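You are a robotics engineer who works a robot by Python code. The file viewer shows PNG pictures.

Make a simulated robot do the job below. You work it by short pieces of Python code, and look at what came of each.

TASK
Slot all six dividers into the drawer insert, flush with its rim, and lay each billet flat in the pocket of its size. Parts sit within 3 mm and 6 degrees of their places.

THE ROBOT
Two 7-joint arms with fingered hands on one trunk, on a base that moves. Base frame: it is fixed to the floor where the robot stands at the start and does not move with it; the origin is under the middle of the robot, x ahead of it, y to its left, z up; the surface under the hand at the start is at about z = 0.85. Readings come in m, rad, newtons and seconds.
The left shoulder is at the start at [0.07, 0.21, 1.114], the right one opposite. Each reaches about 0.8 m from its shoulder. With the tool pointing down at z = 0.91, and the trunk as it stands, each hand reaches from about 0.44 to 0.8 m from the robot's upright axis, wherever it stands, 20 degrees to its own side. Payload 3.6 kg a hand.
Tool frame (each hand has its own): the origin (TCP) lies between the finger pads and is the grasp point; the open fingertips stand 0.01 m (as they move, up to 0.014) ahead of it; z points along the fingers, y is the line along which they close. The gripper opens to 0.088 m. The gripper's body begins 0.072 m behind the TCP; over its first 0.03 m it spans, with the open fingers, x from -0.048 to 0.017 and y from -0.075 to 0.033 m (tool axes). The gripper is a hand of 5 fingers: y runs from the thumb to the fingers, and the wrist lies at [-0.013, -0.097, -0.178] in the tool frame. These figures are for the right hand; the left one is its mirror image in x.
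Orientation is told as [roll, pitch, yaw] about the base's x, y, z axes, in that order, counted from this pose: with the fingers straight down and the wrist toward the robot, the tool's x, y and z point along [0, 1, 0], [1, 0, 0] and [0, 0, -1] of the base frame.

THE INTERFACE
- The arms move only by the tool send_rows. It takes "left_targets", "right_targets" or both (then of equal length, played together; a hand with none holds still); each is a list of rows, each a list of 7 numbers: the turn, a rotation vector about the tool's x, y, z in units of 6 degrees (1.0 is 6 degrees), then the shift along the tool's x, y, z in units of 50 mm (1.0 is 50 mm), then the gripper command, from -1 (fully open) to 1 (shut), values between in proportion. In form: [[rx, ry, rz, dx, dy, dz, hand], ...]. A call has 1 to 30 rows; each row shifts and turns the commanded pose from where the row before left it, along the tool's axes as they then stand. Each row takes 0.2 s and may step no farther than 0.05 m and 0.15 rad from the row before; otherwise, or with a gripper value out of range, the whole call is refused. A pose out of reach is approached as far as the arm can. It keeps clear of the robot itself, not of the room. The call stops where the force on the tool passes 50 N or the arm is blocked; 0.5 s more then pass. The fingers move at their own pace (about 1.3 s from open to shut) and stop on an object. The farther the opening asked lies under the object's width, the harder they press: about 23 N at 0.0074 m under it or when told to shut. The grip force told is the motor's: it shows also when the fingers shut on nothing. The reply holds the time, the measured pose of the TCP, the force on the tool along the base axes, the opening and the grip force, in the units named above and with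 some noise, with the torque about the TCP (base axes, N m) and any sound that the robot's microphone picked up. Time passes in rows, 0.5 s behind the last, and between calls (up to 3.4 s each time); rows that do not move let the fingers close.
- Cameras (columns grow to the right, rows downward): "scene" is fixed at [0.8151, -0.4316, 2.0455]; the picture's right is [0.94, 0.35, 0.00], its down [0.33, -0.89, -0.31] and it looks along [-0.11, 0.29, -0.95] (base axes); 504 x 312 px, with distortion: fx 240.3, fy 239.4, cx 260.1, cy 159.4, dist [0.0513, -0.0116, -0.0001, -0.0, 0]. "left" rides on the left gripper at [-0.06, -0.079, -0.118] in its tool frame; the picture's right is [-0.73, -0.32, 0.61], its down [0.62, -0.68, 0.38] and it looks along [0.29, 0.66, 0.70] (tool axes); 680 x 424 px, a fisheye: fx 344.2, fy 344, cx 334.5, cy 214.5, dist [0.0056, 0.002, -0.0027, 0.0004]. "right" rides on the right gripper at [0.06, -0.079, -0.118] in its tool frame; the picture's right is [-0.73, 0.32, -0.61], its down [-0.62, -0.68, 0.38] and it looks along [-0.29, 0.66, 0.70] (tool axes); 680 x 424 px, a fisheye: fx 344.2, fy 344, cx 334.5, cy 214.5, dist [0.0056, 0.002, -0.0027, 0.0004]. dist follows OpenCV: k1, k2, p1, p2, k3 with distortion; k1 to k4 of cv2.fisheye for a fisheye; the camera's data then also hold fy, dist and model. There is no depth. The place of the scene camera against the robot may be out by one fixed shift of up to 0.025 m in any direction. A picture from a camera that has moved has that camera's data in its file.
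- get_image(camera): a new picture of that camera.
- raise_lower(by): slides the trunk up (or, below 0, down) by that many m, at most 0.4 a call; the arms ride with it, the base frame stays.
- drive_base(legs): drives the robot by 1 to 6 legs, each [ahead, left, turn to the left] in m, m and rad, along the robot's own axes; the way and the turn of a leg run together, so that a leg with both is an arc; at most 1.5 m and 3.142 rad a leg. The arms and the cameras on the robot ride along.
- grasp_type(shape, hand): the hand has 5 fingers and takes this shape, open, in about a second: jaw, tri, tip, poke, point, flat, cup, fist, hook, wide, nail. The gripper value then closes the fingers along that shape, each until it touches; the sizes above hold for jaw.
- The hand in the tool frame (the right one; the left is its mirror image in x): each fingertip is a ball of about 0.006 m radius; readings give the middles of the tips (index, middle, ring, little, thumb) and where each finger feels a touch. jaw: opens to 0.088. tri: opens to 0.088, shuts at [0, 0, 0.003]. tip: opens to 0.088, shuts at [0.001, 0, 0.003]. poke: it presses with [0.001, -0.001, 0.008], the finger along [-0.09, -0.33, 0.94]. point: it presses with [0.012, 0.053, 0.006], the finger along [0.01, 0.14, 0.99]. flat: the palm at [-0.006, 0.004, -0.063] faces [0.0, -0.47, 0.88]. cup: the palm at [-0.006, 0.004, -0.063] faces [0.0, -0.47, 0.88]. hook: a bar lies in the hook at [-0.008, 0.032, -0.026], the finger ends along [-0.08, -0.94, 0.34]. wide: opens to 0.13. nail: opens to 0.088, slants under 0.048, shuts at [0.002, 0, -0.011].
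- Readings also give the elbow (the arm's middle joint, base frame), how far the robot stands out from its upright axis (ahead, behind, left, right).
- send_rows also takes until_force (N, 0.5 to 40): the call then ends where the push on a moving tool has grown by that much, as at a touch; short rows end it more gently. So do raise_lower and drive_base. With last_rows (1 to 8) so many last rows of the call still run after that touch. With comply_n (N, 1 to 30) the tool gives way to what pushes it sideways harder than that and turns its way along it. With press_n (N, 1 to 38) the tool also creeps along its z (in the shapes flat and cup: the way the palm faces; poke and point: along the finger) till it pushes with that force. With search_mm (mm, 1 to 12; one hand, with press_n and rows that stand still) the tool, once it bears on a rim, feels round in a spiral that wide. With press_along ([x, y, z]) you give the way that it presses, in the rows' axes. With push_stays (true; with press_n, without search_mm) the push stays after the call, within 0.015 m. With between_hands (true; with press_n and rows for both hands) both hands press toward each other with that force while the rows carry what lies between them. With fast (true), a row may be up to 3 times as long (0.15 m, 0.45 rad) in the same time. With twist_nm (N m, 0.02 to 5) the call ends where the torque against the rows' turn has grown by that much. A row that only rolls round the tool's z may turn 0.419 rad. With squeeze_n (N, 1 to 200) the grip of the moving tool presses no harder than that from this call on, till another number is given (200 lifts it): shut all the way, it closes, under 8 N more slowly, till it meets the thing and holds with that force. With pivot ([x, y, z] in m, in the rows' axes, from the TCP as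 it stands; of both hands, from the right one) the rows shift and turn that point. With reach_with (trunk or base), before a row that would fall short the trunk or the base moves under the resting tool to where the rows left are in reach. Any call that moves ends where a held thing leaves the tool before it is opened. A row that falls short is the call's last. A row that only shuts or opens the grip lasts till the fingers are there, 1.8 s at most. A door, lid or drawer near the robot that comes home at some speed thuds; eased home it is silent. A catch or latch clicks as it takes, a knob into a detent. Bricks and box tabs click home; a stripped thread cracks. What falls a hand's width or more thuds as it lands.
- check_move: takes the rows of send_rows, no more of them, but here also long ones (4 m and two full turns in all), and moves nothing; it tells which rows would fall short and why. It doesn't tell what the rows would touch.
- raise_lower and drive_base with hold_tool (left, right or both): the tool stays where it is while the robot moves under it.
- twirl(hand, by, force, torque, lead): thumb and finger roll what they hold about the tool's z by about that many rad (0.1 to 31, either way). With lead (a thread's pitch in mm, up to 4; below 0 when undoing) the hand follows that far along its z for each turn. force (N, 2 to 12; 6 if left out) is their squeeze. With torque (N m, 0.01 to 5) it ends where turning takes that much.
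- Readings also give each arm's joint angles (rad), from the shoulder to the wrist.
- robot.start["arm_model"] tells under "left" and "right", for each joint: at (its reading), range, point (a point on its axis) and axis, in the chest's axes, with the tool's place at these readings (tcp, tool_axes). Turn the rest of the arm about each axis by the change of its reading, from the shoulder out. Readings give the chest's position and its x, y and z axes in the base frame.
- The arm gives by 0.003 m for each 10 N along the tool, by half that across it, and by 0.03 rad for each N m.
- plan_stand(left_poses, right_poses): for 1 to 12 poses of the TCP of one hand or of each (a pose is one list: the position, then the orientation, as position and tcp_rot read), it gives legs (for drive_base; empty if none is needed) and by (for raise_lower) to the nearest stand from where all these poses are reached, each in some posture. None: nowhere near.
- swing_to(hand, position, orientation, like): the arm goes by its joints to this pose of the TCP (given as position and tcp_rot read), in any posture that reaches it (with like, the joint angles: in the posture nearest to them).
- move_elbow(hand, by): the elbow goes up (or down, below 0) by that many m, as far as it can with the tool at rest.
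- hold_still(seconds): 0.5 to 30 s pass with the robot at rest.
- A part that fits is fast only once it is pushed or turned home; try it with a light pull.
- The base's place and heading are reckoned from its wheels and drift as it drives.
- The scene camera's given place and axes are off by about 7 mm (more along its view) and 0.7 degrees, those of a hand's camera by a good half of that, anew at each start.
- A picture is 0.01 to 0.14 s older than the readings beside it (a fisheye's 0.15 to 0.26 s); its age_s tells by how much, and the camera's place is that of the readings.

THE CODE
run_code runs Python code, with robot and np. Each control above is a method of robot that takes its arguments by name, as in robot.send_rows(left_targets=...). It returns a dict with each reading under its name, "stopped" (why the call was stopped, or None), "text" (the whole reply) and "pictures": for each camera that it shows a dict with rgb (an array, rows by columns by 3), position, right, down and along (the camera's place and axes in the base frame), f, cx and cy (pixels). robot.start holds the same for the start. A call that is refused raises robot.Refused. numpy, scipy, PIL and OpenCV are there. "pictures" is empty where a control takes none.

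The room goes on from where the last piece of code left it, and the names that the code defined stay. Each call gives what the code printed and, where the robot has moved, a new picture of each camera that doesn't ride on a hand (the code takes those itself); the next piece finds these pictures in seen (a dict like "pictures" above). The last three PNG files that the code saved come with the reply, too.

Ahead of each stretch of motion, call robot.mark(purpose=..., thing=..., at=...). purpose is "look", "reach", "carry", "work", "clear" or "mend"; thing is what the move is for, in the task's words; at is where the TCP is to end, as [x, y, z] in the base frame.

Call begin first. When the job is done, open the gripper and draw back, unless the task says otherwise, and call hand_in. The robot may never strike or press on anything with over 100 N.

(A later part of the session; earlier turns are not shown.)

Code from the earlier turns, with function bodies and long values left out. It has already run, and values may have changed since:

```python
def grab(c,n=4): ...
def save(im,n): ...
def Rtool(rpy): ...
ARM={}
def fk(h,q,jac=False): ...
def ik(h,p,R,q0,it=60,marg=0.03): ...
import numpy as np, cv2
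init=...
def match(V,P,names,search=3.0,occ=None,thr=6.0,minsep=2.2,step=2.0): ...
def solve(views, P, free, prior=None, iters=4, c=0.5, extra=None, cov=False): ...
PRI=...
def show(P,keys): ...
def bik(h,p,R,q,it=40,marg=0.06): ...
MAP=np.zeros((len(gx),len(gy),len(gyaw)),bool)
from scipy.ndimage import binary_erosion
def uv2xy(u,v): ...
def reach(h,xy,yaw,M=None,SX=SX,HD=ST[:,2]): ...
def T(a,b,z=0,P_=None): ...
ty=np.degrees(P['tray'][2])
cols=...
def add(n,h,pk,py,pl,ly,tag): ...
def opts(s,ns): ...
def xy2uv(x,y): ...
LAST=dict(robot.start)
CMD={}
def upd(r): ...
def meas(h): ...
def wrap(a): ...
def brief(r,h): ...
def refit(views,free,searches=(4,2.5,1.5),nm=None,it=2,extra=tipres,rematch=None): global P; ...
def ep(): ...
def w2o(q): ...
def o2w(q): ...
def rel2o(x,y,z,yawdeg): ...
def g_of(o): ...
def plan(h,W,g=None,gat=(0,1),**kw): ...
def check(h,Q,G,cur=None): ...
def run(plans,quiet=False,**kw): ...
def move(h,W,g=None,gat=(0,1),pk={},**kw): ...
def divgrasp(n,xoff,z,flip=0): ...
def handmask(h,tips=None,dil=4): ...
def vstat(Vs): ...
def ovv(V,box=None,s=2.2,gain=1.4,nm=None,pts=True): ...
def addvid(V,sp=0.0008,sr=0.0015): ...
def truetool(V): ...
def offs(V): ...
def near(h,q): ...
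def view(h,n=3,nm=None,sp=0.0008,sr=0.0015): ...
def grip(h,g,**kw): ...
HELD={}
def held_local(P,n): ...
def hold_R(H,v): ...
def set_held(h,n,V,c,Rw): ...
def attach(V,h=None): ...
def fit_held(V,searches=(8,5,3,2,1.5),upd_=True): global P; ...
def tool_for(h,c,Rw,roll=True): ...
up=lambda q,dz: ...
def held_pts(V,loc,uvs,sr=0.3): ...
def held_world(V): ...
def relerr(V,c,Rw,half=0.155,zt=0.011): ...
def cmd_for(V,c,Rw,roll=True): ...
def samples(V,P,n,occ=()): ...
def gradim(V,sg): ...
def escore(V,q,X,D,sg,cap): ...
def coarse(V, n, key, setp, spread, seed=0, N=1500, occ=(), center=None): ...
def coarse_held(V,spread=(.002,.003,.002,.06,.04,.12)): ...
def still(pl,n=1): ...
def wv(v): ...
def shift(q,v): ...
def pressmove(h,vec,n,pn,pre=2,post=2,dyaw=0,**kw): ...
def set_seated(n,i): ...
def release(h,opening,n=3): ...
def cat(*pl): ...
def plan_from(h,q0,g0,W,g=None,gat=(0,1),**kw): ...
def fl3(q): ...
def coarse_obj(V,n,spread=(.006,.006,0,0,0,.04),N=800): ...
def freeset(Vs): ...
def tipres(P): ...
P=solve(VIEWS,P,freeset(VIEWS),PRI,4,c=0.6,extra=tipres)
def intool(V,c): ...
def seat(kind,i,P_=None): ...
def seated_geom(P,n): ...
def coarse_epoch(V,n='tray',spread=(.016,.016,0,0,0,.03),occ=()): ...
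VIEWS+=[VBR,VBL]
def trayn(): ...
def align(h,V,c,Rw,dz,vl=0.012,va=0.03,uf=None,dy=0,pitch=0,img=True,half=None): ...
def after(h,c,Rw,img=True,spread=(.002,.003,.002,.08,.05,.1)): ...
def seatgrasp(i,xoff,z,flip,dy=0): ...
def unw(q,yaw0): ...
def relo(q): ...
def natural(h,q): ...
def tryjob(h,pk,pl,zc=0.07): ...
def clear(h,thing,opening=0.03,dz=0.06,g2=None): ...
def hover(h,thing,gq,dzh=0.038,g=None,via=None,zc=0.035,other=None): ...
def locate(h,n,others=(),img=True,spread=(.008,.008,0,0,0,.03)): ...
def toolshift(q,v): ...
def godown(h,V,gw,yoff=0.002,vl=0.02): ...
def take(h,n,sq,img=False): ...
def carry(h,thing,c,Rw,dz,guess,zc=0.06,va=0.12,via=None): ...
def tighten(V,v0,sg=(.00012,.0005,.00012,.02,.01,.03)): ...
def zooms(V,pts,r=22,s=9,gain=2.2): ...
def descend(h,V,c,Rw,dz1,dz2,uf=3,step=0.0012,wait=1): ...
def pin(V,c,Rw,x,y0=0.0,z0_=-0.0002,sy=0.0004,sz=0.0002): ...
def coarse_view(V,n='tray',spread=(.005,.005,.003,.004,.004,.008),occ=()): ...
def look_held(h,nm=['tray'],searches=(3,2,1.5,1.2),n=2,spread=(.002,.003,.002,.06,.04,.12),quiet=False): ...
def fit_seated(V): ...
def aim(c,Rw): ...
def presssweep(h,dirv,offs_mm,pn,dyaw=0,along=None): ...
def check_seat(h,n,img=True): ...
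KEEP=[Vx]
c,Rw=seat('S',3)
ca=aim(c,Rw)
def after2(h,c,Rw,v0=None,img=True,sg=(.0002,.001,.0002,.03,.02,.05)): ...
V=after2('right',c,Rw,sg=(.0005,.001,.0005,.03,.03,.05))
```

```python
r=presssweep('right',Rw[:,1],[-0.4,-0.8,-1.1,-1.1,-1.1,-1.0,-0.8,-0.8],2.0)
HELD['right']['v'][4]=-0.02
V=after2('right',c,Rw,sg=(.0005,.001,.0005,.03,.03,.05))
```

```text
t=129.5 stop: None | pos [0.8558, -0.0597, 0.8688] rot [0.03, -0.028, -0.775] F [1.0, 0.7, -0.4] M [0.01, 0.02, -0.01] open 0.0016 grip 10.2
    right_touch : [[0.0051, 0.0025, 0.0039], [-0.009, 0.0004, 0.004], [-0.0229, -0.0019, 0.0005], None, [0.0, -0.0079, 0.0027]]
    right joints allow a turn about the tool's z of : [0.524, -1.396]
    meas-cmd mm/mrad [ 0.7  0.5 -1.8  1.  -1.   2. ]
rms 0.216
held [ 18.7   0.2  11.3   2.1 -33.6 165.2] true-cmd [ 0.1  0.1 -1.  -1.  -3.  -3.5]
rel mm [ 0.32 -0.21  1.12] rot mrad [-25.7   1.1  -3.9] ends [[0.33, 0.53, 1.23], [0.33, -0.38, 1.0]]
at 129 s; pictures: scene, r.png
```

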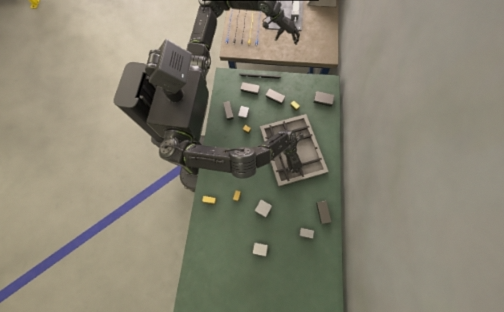

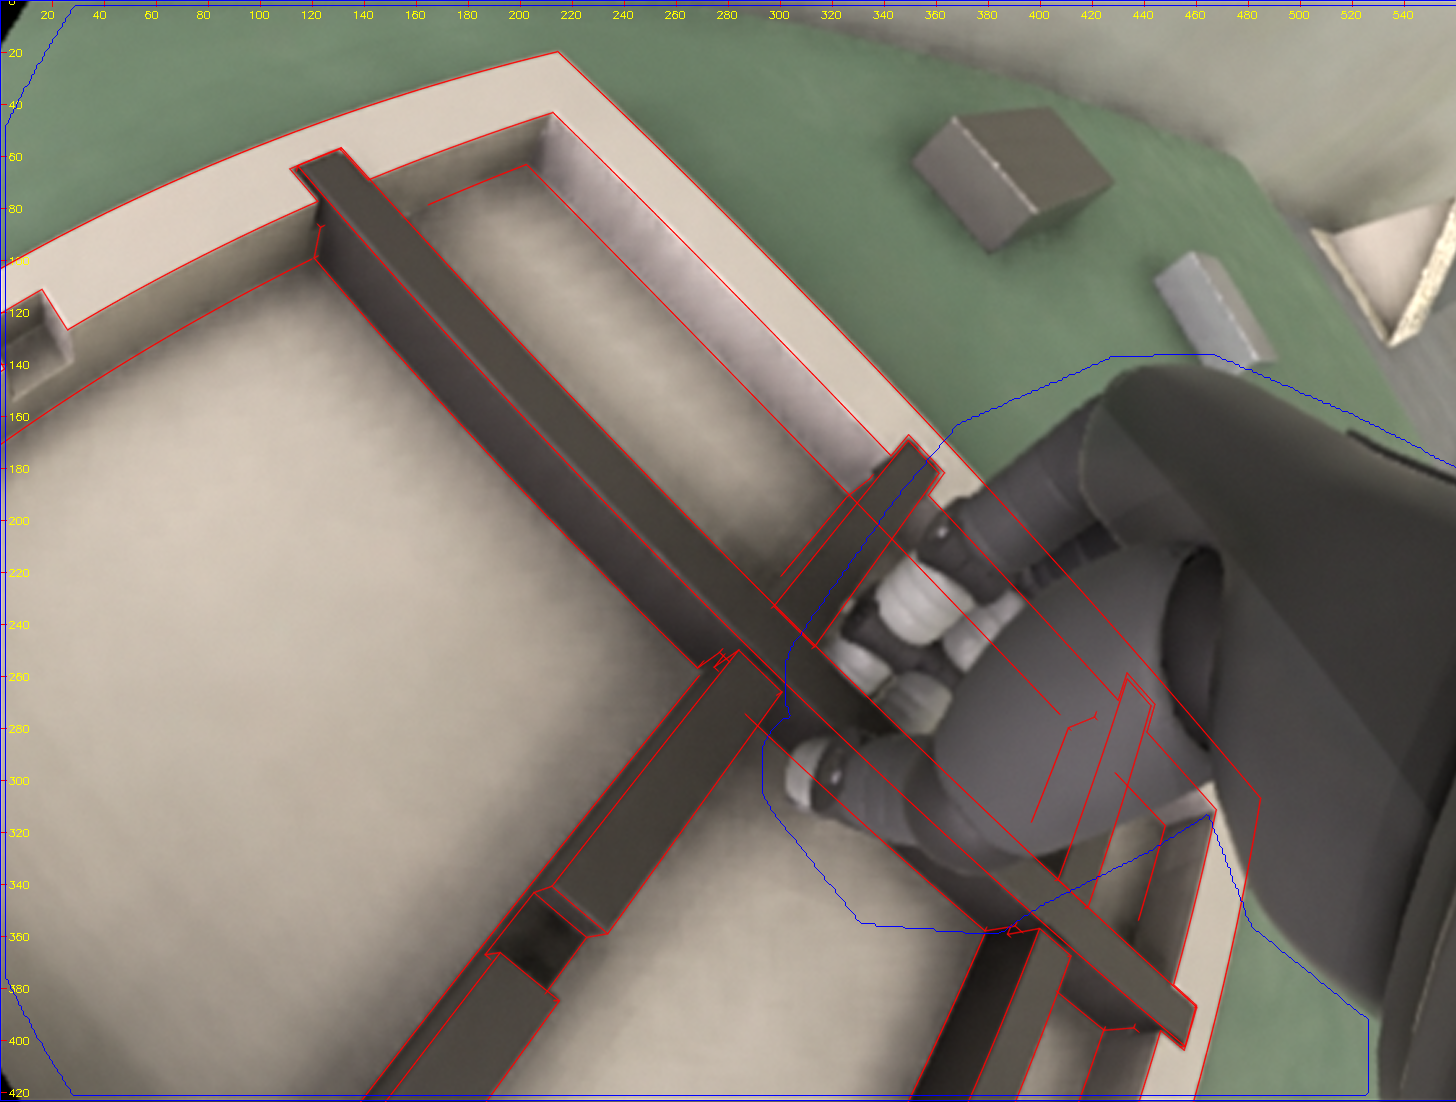

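```python
r=presssweep('right',Rw[:,1],[0.1,0.2,0.2],4.0)
V=after2('right',c,Rw,sg=(.0005,.001,.0005,.03,.03,.05),img=False)
La,Lb,w_=P['traydim'][:3];t_=P['dv'][0]
ea=np.r_[w_-t_/2,P['slota'],La-w_+t_/2];eb=np.r_[w_-t_/2,P['slotb'],Lb-w_+t_/2]
colA=list((ea[1:]+ea[:-1])/2);rowB=dict(zip(['Br','Al','St'],(eb[1:]+eb[:-1])/2));print(np.diff(ea)-t_,np.diff(eb)-t_,colA,rowB)
for n in init: print(n,P[n],xy2uv(*P[n][:2]).round(3))
OPT={}
for h in ['left','right']:
  for k in (0,180):
    for n in init:
      for k2 in (0,180):
        for cc in cols[n]:
            th=np.degrees(P[n][2]);la=(n[:2]=='Br')
            add(n,h,P[n],th+90+k,T(colA[cc],rowB[n[:2]]),ty+(0 if la else 90)+k2,(cc,'w'))
            if n[:2]!='St': add(n,h,P[n],th+k,T(colA[cc],rowB[n[:2]]),ty+(90 if la else 0)+k2,(cc,'l'))
            if n=='Al3': pass
FE={n:np.any([o[4] for o in v],0) for n,v in OPT.items()}
opts([0.21,-0.12,15],list(init))
```

```text
t=130.4 stop: None | pos [0.8541, -0.0601, 0.8676] rot [0.032, -0.028, -0.775] F [0.2, 0.5, 3.5] M [-0.02, 0.05, 0.02] open 0.0017 grip 9.8
    right_touch : [[0.0048, 0.003, 0.0041], [-0.009, 0.0008, 0.003], [-0.0231, -0.0011, -0.0001], None, [-0.0004, -0.0084, 0.0028]]
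    right joints allow a turn about the tool's z of : [0.524, -1.396]
    meas-cmd mm/mrad [-0.8 -0.1 -1.2  3.  -1.   2. ]
rms 0.262
held [ 18.6   0.3  11.   17.  -37.1 166.1] true-cmd [ 0.1 -0.1 -0.7 -0.2 -3.7 -3.5]
rel mm [ 0.13 -0.31  0.49] rot mrad [-11.6   4.9  -4.6] ends [[0.19, 0.36, 1.05], [0.18, -0.72, -0.07]]
[0.0513 0.0401 0.0663 0.0511 0.0512] [0.0313 0.0662 0.1061] [np.float64(0.04338303098005947), np.float64(0.09894744588057364), np.float64(0.1619883791848069), np.float64(0.23050949011872793), np.float64(0.29148382994425803)] {'Br': np.float64(0.033379025353264286), 'Al': np.float64(0.0919850298174229), 'St': np.float64(0.18798342362063308)}
St1 [0.4672 0.2978 0.1213 0.099  0.0448] [0.531 0.159]
St2 [ 0.6181  0.2987 -0.1432  0.0995  0.0448] [0.676 0.119]
St3 [0.8723 0.3791 0.1169 0.1003 0.0599] [0.943 0.127]
St4 [ 0.4068  0.1277 -0.9595  0.0962  0.0333] [0.426 0.012]
St5 [ 1.0469 -0.2146 -1.0609  0.0995  0.0456] [ 0.949 -0.492]
Al1 [ 0.4912  0.1445 -1.4448  0.0601  0.0446] [0.512 0.005]
Al2 [ 0.5838 -0.0852 -1.2094  0.0601  0.0446] [ 0.539 -0.241]
Al3 [ 0.7741 -0.301  -0.1524  0.0595  0.059 ] [ 0.663 -0.5  ]
Al4 [ 0.8251 -0.477   0.1888  0.06    0.0449] [ 0.664 -0.684]
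Al5 [ 1.0002 -0.3347  0.1775  0.0601  0.0339] [ 0.871 -0.594]
Br1 [ 0.7379  0.282  -0.4586  0.0452  0.0249] [0.787 0.07 ]
Br2 [ 0.5446  0.0574 -0.1788  0.0337  0.0249] [ 0.54  -0.093]
Br3 [ 0.4268 -0.1389  1.2564  0.0428  0.0259] [ 0.373 -0.25 ]
Br4 [ 0.6324 -0.2905 -1.4885  0.0455  0.025 ] [ 0.529 -0.452]
Br5 [ 0.5145 -0.356   0.2013  0.0594  0.0252] [ 0.398 -0.483]
stand [ 0.21 -0.12 15.  ]
  St1 {('l', -83, -53): [(0, 'w')]}
  St2 {('l', -98, -53): [(0, 'w')]}
  St3 {}
  St4 {}
  St5 {}
  Al1 {('l', -173, -53): [(0, 'w')], ('r', 97, 37): [(0, 'l'), (3, 'l'), (4, 'l')]}
  Al2 {('l', -69, 37): [(0, 'l')], ('r', -159, 127): [(0, 'w')], ('r', 111, 37): [(0, 'l'), (3, 'l'), (4, 'l')], ('r', -159, -53): [(3, 'w'), (4, 'w')]}
  Al3 {('r', 81, 127): [(2, 'w')], ('r', -9, 37): [(2, 'l')]}
  Al4 {('r', 11, 37): [(0, 'l'), (3, 'l'), (4, 'l')]}
  Al5 {}
  Br1 {('l', 64, 37): [(0, 'w')], ('l', -26, -53): [(0, 'l')]}
  Br2 {('l', -100, 37): [(1, 'w')], ('r', 170, 127): [(1, 'l')]}
  Br3 {}
  Br4 {('r', 95, 127): [(0, 'l'), (3, 'l'), (4, 'l')], ('r', 95, -53): [(3, 'l'), (4, 'l')]}
  Br5 {}
at 130 s; pictures: scene
```

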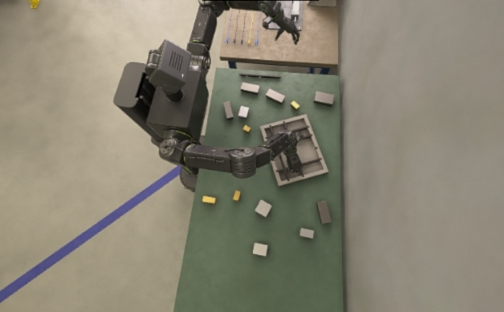

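```python
import itertools
DIM=dict(St1=(100,45),St2=(100,45),St3=(100,60),St4=(100,34),St5=(100,45),Al1=(60,45),Al2=(60,45),Al3=(60,60),Al4=(60,45),Al5=(60,34),Br1=(45,25),Br2=(34,25),Br3=(45,25),Br4=(45,25),Br5=(60,25))
for n,d_ in DIM.items(): P[n][3:]=np.array(d_)/1000;PRI[n]=(P[n].copy(),[.02,.02,.1,.0004,.0004])
U_,V_,H_=np.meshgrid(np.arange(0.0,0.341,0.02),np.arange(-0.7,-0.039,0.04),np.arange(-25,66,5),indexing='ij')
ST=np.vstack([[0.221,-0.122,13.9],np.c_[U_.ravel(),V_.ravel(),H_.ravel()]]);SX=uv2xy(ST[:,0],ST[:,1]).T
M2=binary_erosion(MAP,np.array([[0,1,0],[1,1,1],[0,1,0]],bool)[...,None],border_value=0)
def add(n,h,pk,py,pl,ly,tag):
    OPT.setdefault(n,[]).append((h,round((py+180)%360-180),round((ly+180)%360-180),tag,reach(h,pk,py,M2,SX,ST[:,2])&reach(h,pl,ly,M2,SX,ST[:,2])))
OPT={}
for h in ['left','right']:
  for k in (0,180):
    for n in init:
      for k2 in (0,180):
        for cc in cols[n]:
            th=np.degrees(P[n][2]);la=(n[:2]=='Br')
            add(n,h,P[n],th+90+k,T(colA[cc],rowB[n[:2]]),ty+(0 if la else 90)+k2,(cc,'w'))
            if n[:2]!='St': add(n,h,P[n],th+k,T(colA[cc],rowB[n[:2]]),ty+(90 if la else 0)+k2,(cc,'l'))
            if n=='Al3':
                add(n,h,P[n],th+90+k,T(colA[cc],rowB[n[:2]]),ty+k2,(cc,'w'));add(n,h,P[n],th+k,T(colA[cc],rowB[n[:2]]),ty+90+k2,(cc,'l'))
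FC={(n,cc):np.any([o[4] for o in OPT[n] if o[3][0]==cc],0) for n in init for cc in cols[n]}
keys=list(FC);Mx_=np.array([FC[k] for k in keys]).T;bits=Mx_@(1<<np.arange(len(keys)))
ub,ui=np.unique(bits,return_index=True);keep=[i for i in range(len(ub)) if not np.any(((ub&ub[i])==ub[i])&(ub!=ub[i]))];ub=ub[keep];ui=ui[keep];print(len(ub))
bit={k:1<<i for i,k in enumerate(keys)}
need=sum(bit[(n,cols[n][0])] for n in init if len(cols[n])==1)
perms=[[sum(bit[(n,cc)] for n,cc in zip(g,p)) for p in itertools.permutations([0,3,4])] for g in (['St1','St2','St5'],['Al1','Al2','Al4'],['Br1','Br3','Br4'])]
okb=lambda b:(b&need)==need and all(any((b&m)==m for m in ps) for ps in perms)
sol1=[ui[i] for i in range(len(ub)) if okb(ub[i]|bits[0])];print('one more',ST[sol1])
sol2=[(ui[i],ui[j]) for i in range(len(ub)) for j in range(i) if okb(ub[i]|ub[j]|bits[0])];print('two more',len(sol2),[(ST[a].round(2).tolist(),ST[b].round(2).tolist()) for a,b in sol2[:12]])
def opts(s,ns):
    i=np.argmin(np.abs((ST-s)/[0.02,0.04,5]).sum(1)); print('stand',ST[i])
    for n in ns:
        d={}
        for h,py,ly,tag,m in OPT[n]:
            if m[i]: d.setdefault((h[0],py,ly,tag[1]),[]).append(tag[0])
        if d: print(' ',n,d)
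opts(ST[0],list(init))
for n in ['St3','St4','St5','Br3','Br5','Al5']:
    m=np.any([FC[k] for k in keys if k[0]==n],0);print(n,m.sum(),ST[m][::max(1,m.sum()//8)].round(2).tolist())
```

```text
89
one more []
two more 151 [([0.26, -0.46, 50.0], [0.28, -0.22, 65.0]), ([0.2, -0.38, 55.0], [0.28, -0.22, 65.0]), ([0.26, -0.42, 50.0], [0.28, -0.22, 65.0]), ([0.18, -0.34, 65.0], [0.32, -0.06, 35.0]), ([0.18, -0.34, 65.0], [0.34, -0.1, 35.0]), ([0.18, -0.34, 65.0], [0.34, -0.34, 25.0]), ([0.18, -0.34, 65.0], [0.32, -0.3, 25.0]), ([0.18, -0.34, 65.0], [0.32, -0.14, 25.0]), ([0.18, -0.34, 65.0], [0.28, -0.22, 65.0]), ([0.18, -0.34, 65.0], [0.3, -0.18, 55.0]), ([0.18, -0.34, 65.0], [0.32, -0.26, 25.0]), ([0.2, -0.3, 50.0], [0.28, -0.22, 65.0])]
stand [ 0.221 -0.122 13.9  ]
  St1 {('l', -83, -53, 'w'): [0]}
  St2 {('l', -98, -53, 'w'): [0]}
  Al1 {('l', -173, -53, 'w'): [0, 3], ('r', 97, 37, 'l'): [0, 3, 4]}
  Al2 {('l', -69, 37, 'l'): [0], ('r', -159, 127, 'w'): [0, 3], ('r', 111, 37, 'l'): [0, 3, 4], ('r', -159, -53, 'w'): [3, 4]}
  Al3 {('r', 81, 127, 'w'): [2], ('r', -9, 37, 'l'): [2], ('r', 81, 37, 'w'): [2], ('r', -9, 127, 'l'): [2]}
  Al4 {('r', 11, 37, 'l'): [0, 3, 4]}
  Al5 {('r', 10, 37, 'l'): [1]}
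  Br1 {('l', 64, 37, 'w'): [0], ('l', 64, -143, 'w'): [0], ('l', -26, -53, 'l'): [0, 3]}
  Br2 {('l', -100, 37, 'w'): [1], ('l', 170, -53, 'l'): [1], ('r', 80, 37, 'w'): [1], ('r', 170, 127, 'l'): [1]}
  Br4 {('r', 95, 127, 'l'): [0, 3, 4], ('r', 95, -53, 'l'): [3, 4]}
  Br5 {('r', 102, 37, 'w'): [2]}
St3 182 [[0.2, -0.06, 65.0], [0.26, -0.06, 60.0], [0.3, -0.22, 60.0], [0.3, -0.06, -5.0], [0.32, -0.14, 45.0], [0.32, -0.06, 0.0], [0.34, -0.18, 0.0], [0.34, -0.1, -10.0], [0.34, -0.06, 40.0]]
St4 477 [[0.04, -0.22, -20.0], [0.12, -0.1, 0.0], [0.16, -0.22, 65.0], [0.18, -0.18, 45.0], [0.2, -0.14, 60.0], [0.22, -0.1, 50.0], [0.26, -0.46, 20.0], [0.28, -0.18, 65.0], [0.34, -0.42, 30.0]]
St5 1472 [[0.12, -0.42, -25.0], [0.22, -0.58, -10.0], [0.24, -0.3, 55.0], [0.26, -0.18, 35.0], [0.28, -0.18, 15.0], [0.3, -0.3, 65.0], [0.32, -0.38, -25.0], [0.34, -0.54, 25.0]]
Br3 2266 [[0.0, -0.7, -5.0], [0.02, -0.46, -10.0], [0.04, -0.3, 25.0], [0.06, -0.14, 25.0], [0.1, -0.5, 5.0], [0.12, -0.18, -20.0], [0.16, -0.3, 25.0], [0.22, -0.7, 40.0], [0.34, -0.58, 65.0]]
Br5 1930 [[0.22, -0.12, 13.9], [0.02, -0.42, -10.0], [0.04, -0.26, 10.0], [0.06, -0.06, 15.0], [0.1, -0.46, 35.0], [0.12, -0.14, -20.0], [0.16, -0.38, 15.0], [0.2, -0.3, -5.0], [0.34, -0.06, -10.0]]
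Al5 2030 [[0.22, -0.12, 13.9], [0.12, -0.34, 35.0], [0.16, -0.22, 35.0], [0.2, -0.34, 30.0], [0.24, -0.62, 5.0], [0.26, -0.3, 50.0], [0.3, -0.54, 55.0], [0.32, -0.3, -15.0], [0.34, -0.06, 5.0]]
at 130 s; pictures: none, as the robot has not moved
```

```python
clear('right','short divider');set_seated('SD',3);KEEP.append(check_seat('right','SD'))
def bgrasp(h,n,yawdeg,d=0.0055,xo=0.004):
    # yaw is snapped to the billet's nearest axis
    th=P[n][2];yaw=th+np.round((np.radians(yawdeg)-th)/(np.pi/2))*np.pi/2;across=P[n][3] if int(np.round((yaw-th)/(np.pi/2)))%2==0 else P[n][4]
    q=np.array([P[n][0],P[n][1],P['z0'][0]+P['bh'][0]-d+0.0025,0,0,yaw]);return toolshift(q,[xo*(1 if h=='right' else -1),0,0]),across
gr,wd=bgrasp('right','Al3',-9);gr=natural('right',w2o(gr))
prr=plan('right',[up(gr,0.065),up(gr,0.04)],g_of(0.082),va=0.145);print(check('right',*prr))
gq=natural('left',w2o(divgrasp('SA',0.022,0.0112,1)));print(relo(gq))
hover('left','short divider',gq,g=g_of(0.034),zc=0.04,other={'right':prr})
V=locate('left','SA')
```

```text
t=133.7 stop: None | pos [0.8547, -0.0595, 0.9252] rot [-0.003, -0.003, -0.774] F [0.0, 0.0, 0.5] M [0.01, 0.0, -0.01] open 0.0265 grip 0.1
    right joints allow a turn about the tool's z of : [0.349, -2.967]
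    meas-cmd mm/mrad [-0.2  0.5 -2.4 -3.  -3.   3. ]
rms 0.477
rms 0.212
{'sL1': [-0.05, -0.17, -0.05], 'sL2': [-0.08, 0.14, 3.16], 'sSC': [0.28, -0.92, -0.02], 'sSB': [-0.01, 0.34, 0.0], 'sSD': [-0.01, -0.72, -0.75]}
every row is in reach
[np.float64(0.365), np.float64(0.385), -88]
14 every row is in reach
t=137.6 stop: None | pos [0.5208, 0.398, 0.9001] rot [-0.002, 0.0, -1.303] F [-0.4, 0.2, -0.2] M [0.03, -0.01, 0.03] open 0.0343 grip 0.0
    left joints allow a turn about the tool's z of : [0.0, -2.094]
    right joints allow a turn about the tool's z of : [0.524, -2.269]
    meas-cmd mm/mrad [ 0.4 -0.7 -0.2 -2.   0.   0.2]
t=137.6 stop: None | pos [0.7736, -0.3074, 0.91] rot [-0.004, -0.004, -0.166] F [0.3, 0.0, 0.2] M [0.01, 0.01, -0.06] open 0.0812 grip 0.1
    left joints allow a turn about the tool's z of : [0.0, -2.094]
    right joints allow a turn about the tool's z of : [0.524, -2.269]
    meas-cmd mm/mrad [-0.2 -0.1 -2.1 -4.  -4.   4.2]
rms 0.3
SA coarse [-1.5  0.7  7.7] [0.4862 0.3989 0.2939] true-cmd [-0.1 -0.4  0.1 -2.3  0.1 -3.3]
at 138 s; pictures: scene, l.png, r.png
```

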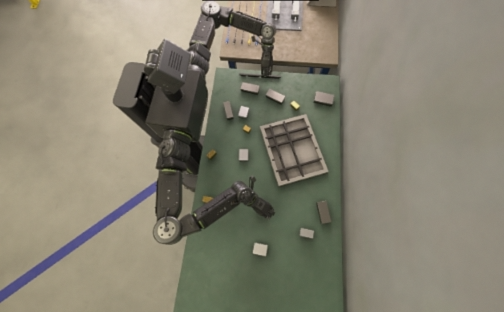

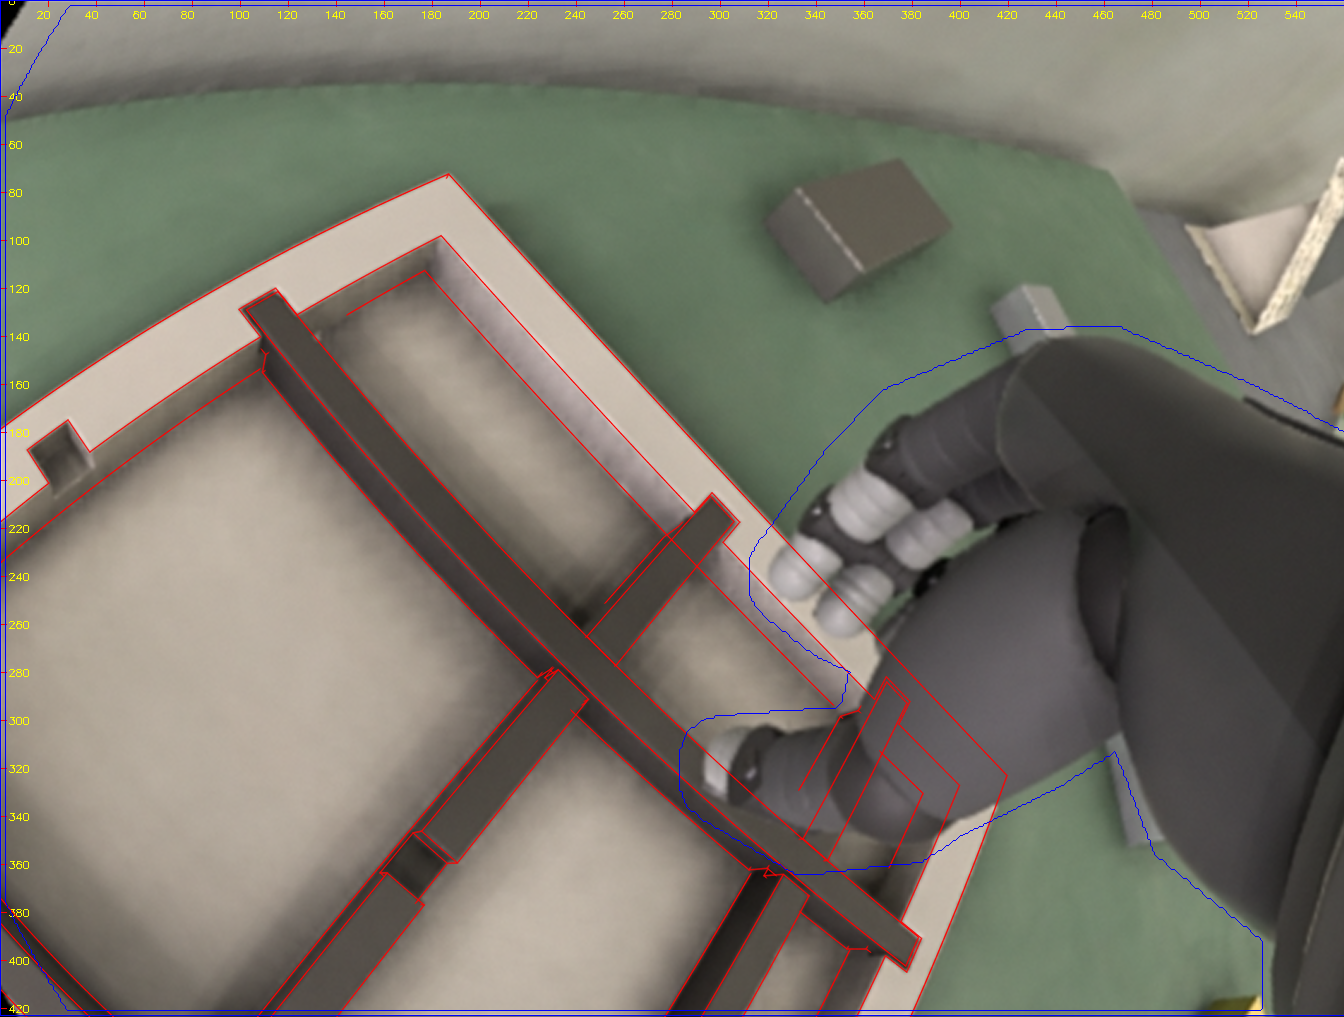

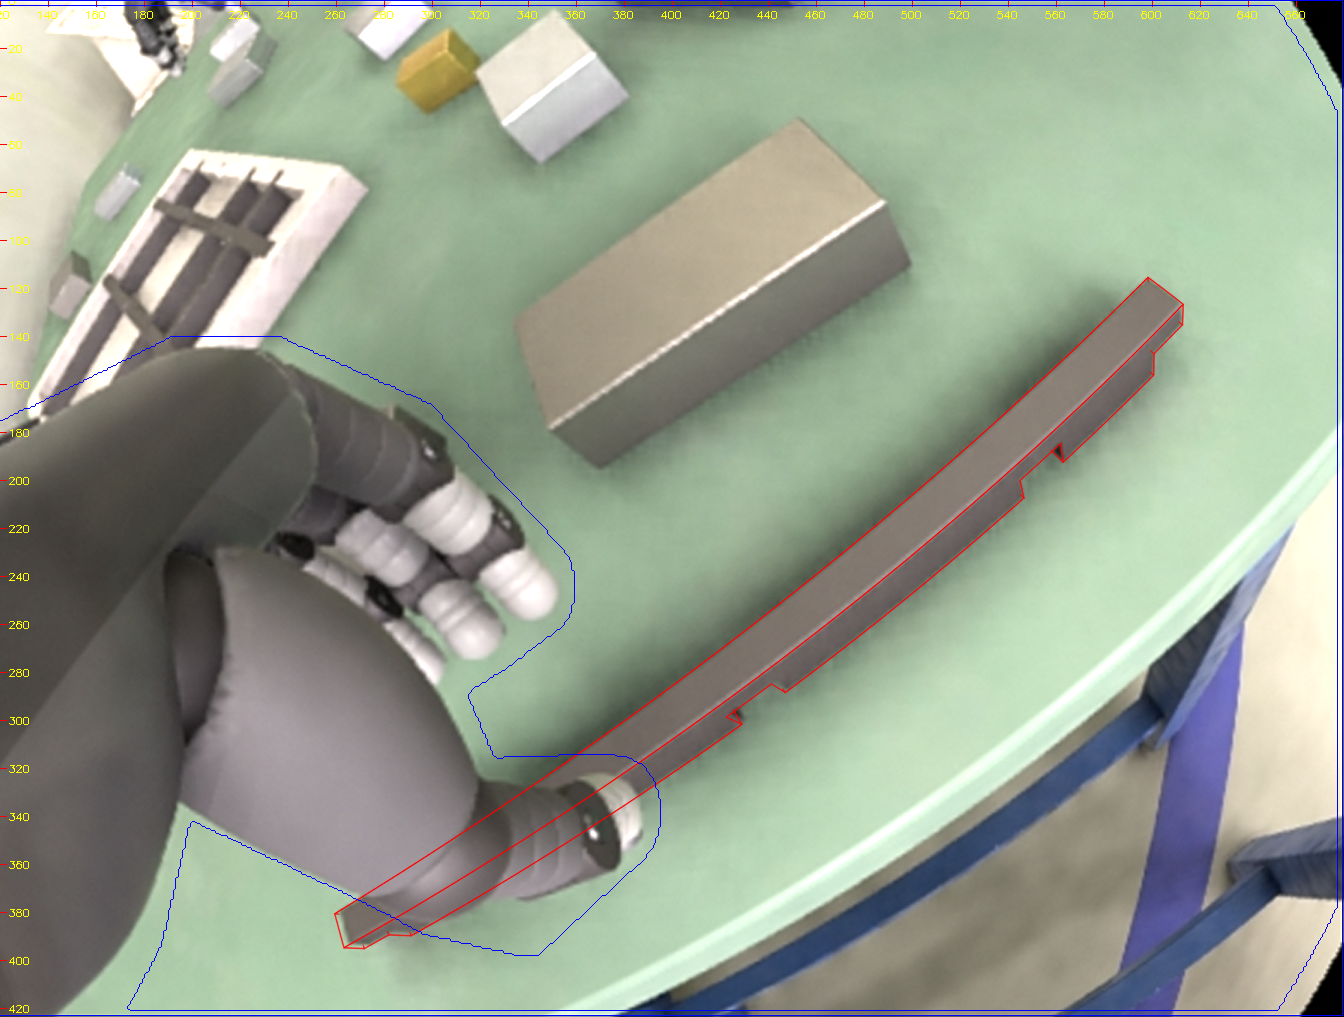

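```python
V['names']=['SA','St1','Al1','Br2','tray'];V['occ']=['St2','St4'];VA=V
PRI[V['id']]=(np.zeros(6),[.003]*3+[.006]*3);coarse_view(V,'St1',(.004,.004,.003,0,0,0));refit([V],[V['id'],'SA'],(3,2,1.5),extra=None);print(P[V['id']]*1000)
PRI[V['id']]=(np.zeros(6),[.0008]*3+[.0015]*3)
VIEWS.append(V)
for k in trayn()[1:]: PRI[k]=(P[k].copy(),[.0005,.0005,.0003,.01,.002,.002])
for V_ in VIEWS:
    n_=V_['names']
    if V_['cam']=='scene': match(V_,P,n_,1.5,step=1.2,minsep=1.6)
    elif V_ is not VA: match(V_,P,n_,3,occ=V_.get('occ'))
P=solve(VIEWS,P,freeset(VIEWS),PRI,3,c=0.8,extra=tipres)
refit(VIEWS,freeset(VIEWS),(2,1.5),it=2,extra=tipres)
show(P,['cam_left','cam_right','z0','tray','traydim','slota','slotb','ep1','ep2','SA',VA['id']]);vstat([VA]);print(offs(VA)*1000)
save(ovv(VA,(120,0,680,424),2.4,1.3,pts=False),'r.png')
```

```text
rms 0.333
[-2.0096  0.6647 -1.1424  2.946   1.8026  2.9267]
rms 0.172
cam_left [-0.0027 -0.0021  0.0091  0.0023  0.0039  0.0001] +- [0.6 0.6 0.9 1.  0.9 1.1]
cam_right [ 0.0001 -0.     -0.0022 -0.0043  0.0015  0.0046] +- [0.6 0.5 0.8 0.9 0.8 1. ]
z0 [0.8506] +- [1.]
tray [0.6044 0.0957 0.6468] +- [0.7 0.7 1.6]
traydim [0.3353 0.2592 0.0178 0.0204 0.0044] +- [0.3 0.3 0.  0.1 0.1]
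slota [0.0741 0.1241 0.2004 0.2614] +- [0.1 0.2 0.2 0.3]
slotb [0.0541 0.1302] +- [0.1 0.2]
ep1 [-0.0024 -0.0042  0.0096] +- [0.7 1.  1.2]
ep2 [-0.0042 -0.0017  0.0158] +- [0.9 1.1 1.4]
SA [0.487  0.3993 0.2887] +- [1.  0.8 1.8]
v_63 [-0.0005 -0.0001 -0.0005  0.0021  0.0009  0.0015] +- [0.6 0.6 0.5 0.9 1.  1. ]
left 2 {'SA': 0.22, 'St1': 0.26, 'Al1': 0.45, 'Br2': 0.43, 'tray': 0.99}
[-0.141  -0.4896  0.7318 -2.5945 -0.4607 -6.0187]
at 138 s; pictures: r.png
```

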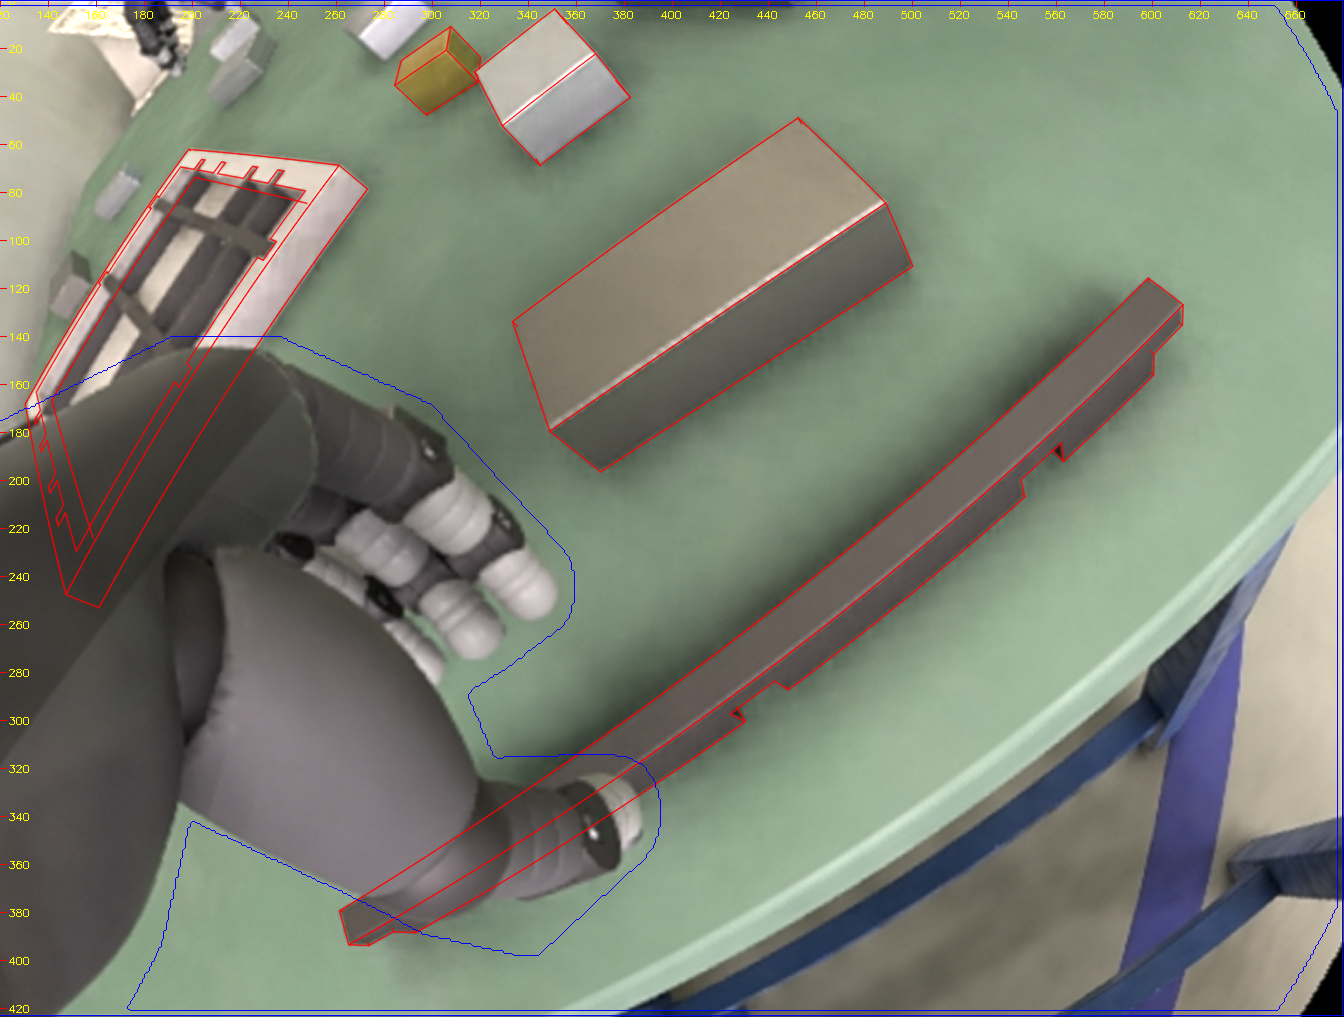

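```python
godown('left',VA,divgrasp('SA',0.022,0.0112,1),yoff=0.001)
V=take('left','SA',10)
r=grip('left',1.0,squeeze_n=10)
c,Rw=seat('S',2)
if carry('left','short divider',c,Rw,0.029,(-0.002,0.02,-0.07)):
    V=after('left',c,Rw,spread=(.003,.005,.003,.1,.1,.14))
```

```text
t=138.9 stop: None | pos [0.5172, 0.3978, 0.8609] rot [-0.001, 0.001, -1.292] F [0.2, 0.0, 0.5] M [-0.01, 0.01, 0.02] open 0.0343 grip 0.0
    left joints allow a turn about the tool's z of : [1.92, -2.094]
    meas-cmd mm/mrad [-1.8 -0.8 -0.2 -3.6  0.5 -0.1]
rms 0.206
in tool [-21.6  -0.6  12.5]
t=140.8 stop: None | pos [0.5173, 0.3978, 0.8609] rot [-0.001, 0.001, -1.292] F [-0.5, 0.3, 0.4] M [-0.02, 0.03, -0.01] open 0.0052 grip 9.8
    left_mean force : [-0.16, 0.01, 0.17]
    left_touch : [[-0.0063, 0.0035, 0.0027], [0.0085, 0.0032, 0.0028], [0.023, 0.0025, 0.0002], None, [0.0008, -0.0055, 0.0036]]
    right_mean force : [-0.01, 0.09, 0.07]
    left joints allow a turn about the tool's z of : [1.92, -2.094]
    meas-cmd mm/mrad [-1.7 -0.8 -0.2 -3.6  0.5 -0.1]
17 left hand would fall short: row 11, 12, 13, 14, 15, 16 (row 11: joint 1, 2 at its end (1 is at the shoulder); short by 0.015 m and 0.0 rad; another posture of the arm reaches the last pose; with reach_with the robot looks for a place from which the rows are in reach)
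at 141 s; pictures: scene
```

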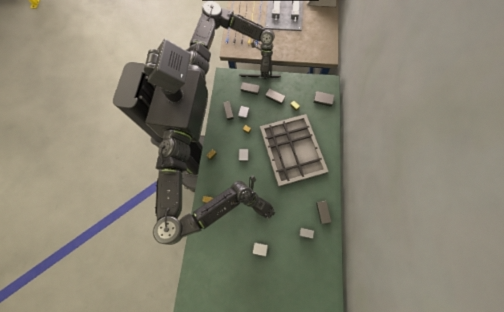

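```python
print(LAST['left_joint angles'],LAST['left_elbow'],LAST['chest position'])
h='left';tg=natural(h,w2o(tool_for(h,c+[0,0,0.029],Rw)));print(relo(CMD[h]),relo(tg))
q1=up(CMD[h],0.06);q2=tg.copy();q2[2]=q1[2]
def chestpose(q):
    C=np.array(LAST['chest axes']).T;return C.T@(q[:3]-LAST['chest position']),C.T@Rtool(q[3:])
def family(h,q,N=200,seed=0):
    rng=np.random.default_rng(seed);m=ARM[h];p,R=chestpose(q)
    qq,ok,EL=bik(h,np.tile(p,(N,1)),np.tile(R,(N,1,1)),rng.uniform(m['rng'][:,0],m['rng'][:,1],(N,7)),80,0.02)
    qq=qq[ok];EL=EL[ok];i=np.argsort(EL[:,2]);return qq[i],EL[i]
for q in (q1,tg):
    qq,EL=family(h,q);print('--');
    for a,b in list(zip(qq,EL))[::max(1,len(qq)//10)]: print(a.round(2),b.round(3))
for via in ([],[rel2o(0.56,0.3,q1[2],-75)],[rel2o(0.6,0.25,q1[2],-50)],[rel2o(0.45,0.15,q1[2],-90)],[rel2o(0.55,0.3,q1[2],-30),rel2o(0.6,0.1,q1[2],-40)]):
    print(check(h,*plan(h,[q1]+via+[q2,tg,up(tg,-0.029)],va=0.12,vl=0.04))[:170])
```

```text
[-0.955, 1.515, 0.738, 1.833, 2.138, -1.239, -1.47] [0.2171, 0.4655, 1.1012] [0.2519, -0.0583, 1.1175]
[np.float64(0.364), np.float64(0.385), -87] [np.float64(0.601), np.float64(-0.067), -71]
--
[-0.9   1.5   0.88  1.85 -0.99  1.39  1.78] [ 0.08   0.518 -0.014]
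[-0.92  1.5   0.89  1.85 -0.99  1.39  1.78] [ 0.079  0.518 -0.013]
[ 2.16  1.64 -2.19  1.85  2.16 -1.39 -1.36] [ 0.079  0.518 -0.012]
[-1.13  1.51  1.09  1.85  2.16 -1.38 -1.37] [ 0.079  0.518 -0.009]
[ 1.06  1.63 -1.14  1.85 -0.93  1.33  1.74] [0.08  0.518 0.007]
[ 0.03  1.84 -0.31  1.85  2.46 -1.15 -1.59] [0.093 0.508 0.074]
[2.27 0.14 2.29 1.85 0.99 1.39 0.16] [0.309 0.275 0.18 ]
[2.34 0.21 2.35 1.85 0.91 1.31 0.22] [0.294 0.293 0.192]
[-0.46  2.51 -0.49  1.85 -2.84 -1.   -2.43] [0.196 0.402 0.204]
[-0.48  2.53 -0.51  1.85 -2.81 -1.   -2.46] [0.201 0.397 0.205]
[ 2.52  0.41  2.52  1.84 -2.51 -1.12 -2.71] [0.245 0.348 0.21 ]
--
[ 1.09 -0.01 -0.71  1.03  1.02 -1.38 -0.55] [ 0.349  0.187 -0.121]
[ 1.1  -0.   -0.73  1.04  1.04 -1.37 -0.54] [ 0.35   0.189 -0.12 ]
[ 1.14  0.04 -0.84  1.04  1.13 -1.32 -0.51] [ 0.355  0.2   -0.111]
[ 1.17  0.07 -0.93  1.03  1.21 -1.27 -0.49] [ 0.358  0.207 -0.102]
[ 1.22  0.1  -1.04  1.03  1.31 -1.21 -0.48] [ 0.362  0.215 -0.09 ]
[ 1.26  0.12 -1.12  1.03  1.39 -1.17 -0.46] [ 0.365  0.221 -0.08 ]
[ 1.41  0.17 -1.42  1.04 -1.48  1.01  2.69] [ 0.371  0.232 -0.044]
[ 1.62  0.15 -1.83  1.03 -1.06  0.8   2.6 ] [0.375 0.229 0.008]
[ 1.66  0.14 -1.91  1.03  2.18 -0.77 -0.57] [0.374 0.226 0.018]
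[ 1.83  0.04 -2.3   1.03 -0.4   0.63  2.32] [0.369 0.2   0.061]
[ 1.92 -0.06 -2.54  1.03  0.02  0.6   2.08] [0.362 0.175 0.082]
left hand would fall short: row 11, 12, 13, 14, 15, 16, 17 (row 11: joint 1, 2 at its end (1 is at the shoulder); short by 0.008 m and 0.0 rad; another posture of the arm
left hand would fall short: row 12, 13, 14, 15, 16, 17, 18, 19 (row 12: joint 1, 2 at its end (1 is at the shoulder); short by 0.016 m and 0.0 rad; another posture of the
left hand would fall short: row 12, 13, 14, 15, 16, 17, 18, 19 (row 12: joint 1, 2 at its end (1 is at the shoulder); short by 0.014 m and 0.017 rad; another posture of t
left hand would fall short: row 11, 12, 13, 14, 15, 16, 17 (row 11: joint 1, 2 at its end (1 is at the shoulder); short by 0.009 m and 0.0 rad; another posture of the arm
left hand would fall short: row 16, 17, 18, 19, 20, 21, 22 (row 16: joint 1, 2 at its end (1 is at the shoulder); short by 0.04 m and 0.087 rad; another posture of the ar
at 141 s; pictures: scene
```

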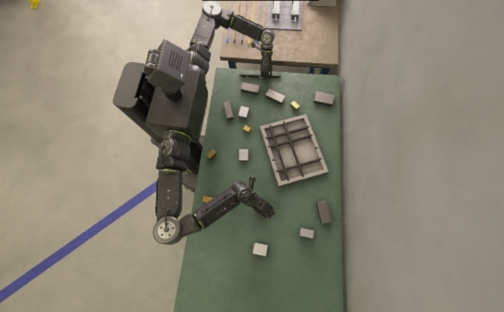

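```python
zc=q1[2]
cands={}
for zz in (0.9,0.93,0.97):
  for (x_,y_,yw) in [(0.40,0.36,-87),(0.45,0.42,-87),(0.45,0.42,-60),(0.38,0.25,-87),(0.42,0.3,-110),(0.42,0.33,-60),(0.34,0.2,-100)]:
    W=[np.r_[CMD[h][:2],zz,CMD[h][3:]],rel2o(x_,y_,zz,yw),np.r_[q2[:2],max(zz,0.915),q2[3:]],tg,up(tg,-0.029)]
    t=check(h,*plan(h,W,va=0.12,vl=0.04))
    if t.startswith('every'): print(zz,x_,y_,yw,t)
print('done')
def simswing(h,qa,qb):
    C=np.array(LAST['chest axes']).T;o=[]
    for t in np.linspace(0,1,9):
        p,R=fk(h,qa+(qb-qa)*t);o.append(np.r_[C@p+LAST['chest position'],np.degrees(np.arccos(-(C@R)[2,2]))])
    return np.array(o)
qa,ok,_=ik(h,*chestpose(up(CMD[h],0.09)),LAST['left_joint angles']);print(qa,ok)
for x_,y_ in [(0.40,0.36),(0.45,0.30),(0.5,0.22),(0.6,-0.06)]:
    qb,ok,_=ik(h,*chestpose(rel2o(x_,y_,0.96,-80)),[1.5,1.0,-1.6,1.7,2.0,-1.2,-1.2]);s=simswing(h,qa,qb);print(x_,y_,ok,qb.round(2),'minz',s[:,2].min().round(3),'tilt',s[:,3].max().round(1))
```

```text
done
[-1.1219  1.5006  1.1542  1.8799  2.1657 -1.3837 -1.306 ] False
code86:13: RuntimeWarning: invalid value encountered in arccos
  p,R=fk(h,qa+(qb-qa)*t);o.append(np.r_[C@p+LAST['chest position'],np.degrees(np.arccos(-(C@R)[2,2]))])
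0.4 0.36 True [ 1.59  1.53 -1.52  1.83  2.17 -1.34 -1.15] minz 0.942 tilt nan
0.45 0.3 True [ 1.59  1.32 -1.53  1.78  2.12 -1.25 -1.01] minz 0.93 tilt nan
0.5 0.22 True [ 1.6   1.06 -1.55  1.69  2.07 -1.17 -0.86] minz 0.911 tilt nan
0.6 -0.06 True [ 1.61  0.16 -1.57  0.97  1.98 -1.07 -0.67] minz 0.814 tilt nan
at 141 s; pictures: scene
```

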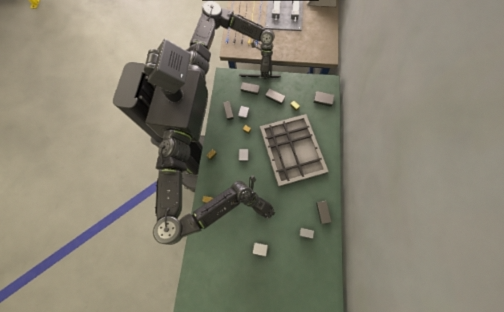

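```python
robot.mark(purpose='carry',thing='short divider',at=fl3(up(tg,-0.029)))
pr=plan(h,[up(CMD[h],0.068)],vl=0.035);print(check(h,*pr))
r=run({h:pr});qa=np.array(r['left_joint angles']);print(qa)
sw=rel2o(0.43,0.33,0.95,-82);qb,ok,_=ik(h,*chestpose(sw),[1.5,1.4,-1.5,1.8,2.1,-1.3,-1.1])
def simswing(h,qa,qb):
    C=np.array(LAST['chest axes']).T;o=[]
    for t in np.linspace(0,1,11):
        p,R=fk(h,qa+(qb-qa)*t);o.append(np.r_[C@p+LAST['chest position'],np.degrees(np.arccos(np.clip(-(C@R)[2,2],-1,1)))])
    return np.array(o)
s=simswing(h,qa,qb);print(ok,qb.round(2));print(s.round(3))
```

```text
every row is in reach
t=142.2 stop: None | pos [0.5189, 0.3976, 0.9295] rot [0.001, 0.001, -1.292] F [0.5, 0.2, -1.0] M [0.0, 0.04, 0.0] open 0.0042 grip 10.4
    left_touch : [[-0.0051, 0.0045, 0.004], [0.009, 0.0033, 0.0036], [0.0238, 0.0019, -0.0009], None, [0.0004, -0.0057, 0.003]]
    left joints allow a turn about the tool's z of : [0.0, -1.92]
    meas-cmd mm/mrad [-0.1 -1.   0.4 -1.6  0.5 -0.1]
[-0.895  1.485  0.906  1.864  2.145 -1.421 -1.335]
True [ 1.51  1.4  -1.48  1.78  2.14 -1.3  -1.12]
[[0.516 0.397 0.931 0.338]
 [0.523 0.393 0.929 1.317]
 [0.53  0.388 0.927 2.564]
 [0.539 0.382 0.926 3.625]
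 [0.548 0.375 0.926 4.389]
 [0.558 0.368 0.927 4.771]
 [0.567 0.363 0.929 4.709]
 [0.576 0.358 0.933 4.176]
 [0.584 0.356 0.938 3.177]
 [0.591 0.356 0.943 1.757]
 [0.596 0.36  0.95  0.   ]]
at 142 s; pictures: scene
```

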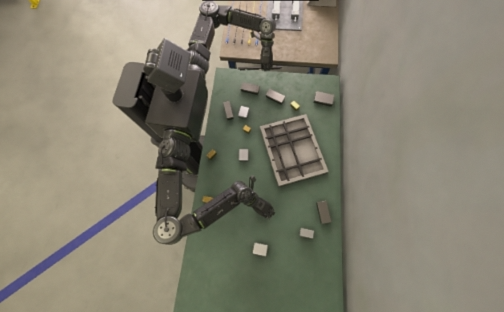

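```python
r=upd(robot.swing_to(hand='left',position=[float(x) for x in sw[:3]],orientation=[0.0,0.0,float(wrap(sw[5]))],like=[float(x) for x in qb]));brief(r,h);print(r['left_joint angles'])
CMD[h]=sw.copy();print((meas(h)-sw).round(4))
q2=tg.copy();q2[2]=0.92
pr=still(plan(h,[q2,tg],va=0.12,vl=0.04,rnd=0.035));ck=check(h,*pr);print(ck)
if ck.startswith('every') and not r['stopped']:
    run({h:pr});V=after('left',c,Rw,spread=(.003,.005,.003,.1,.1,.14))
```

```text
t=145.8 stop: None | pos [0.5956, 0.3604, 0.9497] rot [-0.003, -0.001, -1.204] F [0.4, -0.2, -0.4] M [0.01, -0.07, -0.01] open 0.004 grip 10.1
    left_touch : [[-0.0064, 0.0042, 0.0035], [0.0094, 0.0031, 0.003], None, None, [-0.0005, -0.0061, 0.0031]]
[1.34, 1.408, -1.292, 1.792, 2.119, -1.316, -1.11]
[-0.0005  0.0004 -0.0003 -0.003  -0.001  -0.0008]
every row is in reach
t=149.6 stop: None | pos [0.8531, 0.0099, 0.8968] rot [-0.015, 0.002, -1.009] F [0.2, -0.1, -0.3] M [-0.02, -0.04, -0.03] open 0.004 grip 9.9
    left_touch : [[-0.0053, 0.0034, 0.0028], [0.009, 0.0033, 0.0029], None, None, [-0.0003, -0.0069, 0.0026]]
    left joints allow a turn about the tool's z of : [0.524, -2.094]
    meas-cmd mm/mrad [ 0.7 -2.4  0.1  5.   2.7  0.8]
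rms 0.278
held [-20.8  -1.6  11.6  16.1  40.3 -51.9] true-cmd [ 1.7 -2.1  0.   6.6  1.4 -2.6]
rel mm [ 0.9  -3.1  29.76] rot mrad [ 16.1 -27.6 -20.8] ends [[0.66, -0.83, 26.58], [0.52, -5.72, 32.93]]
at 150 s; pictures: scene, r.png
```

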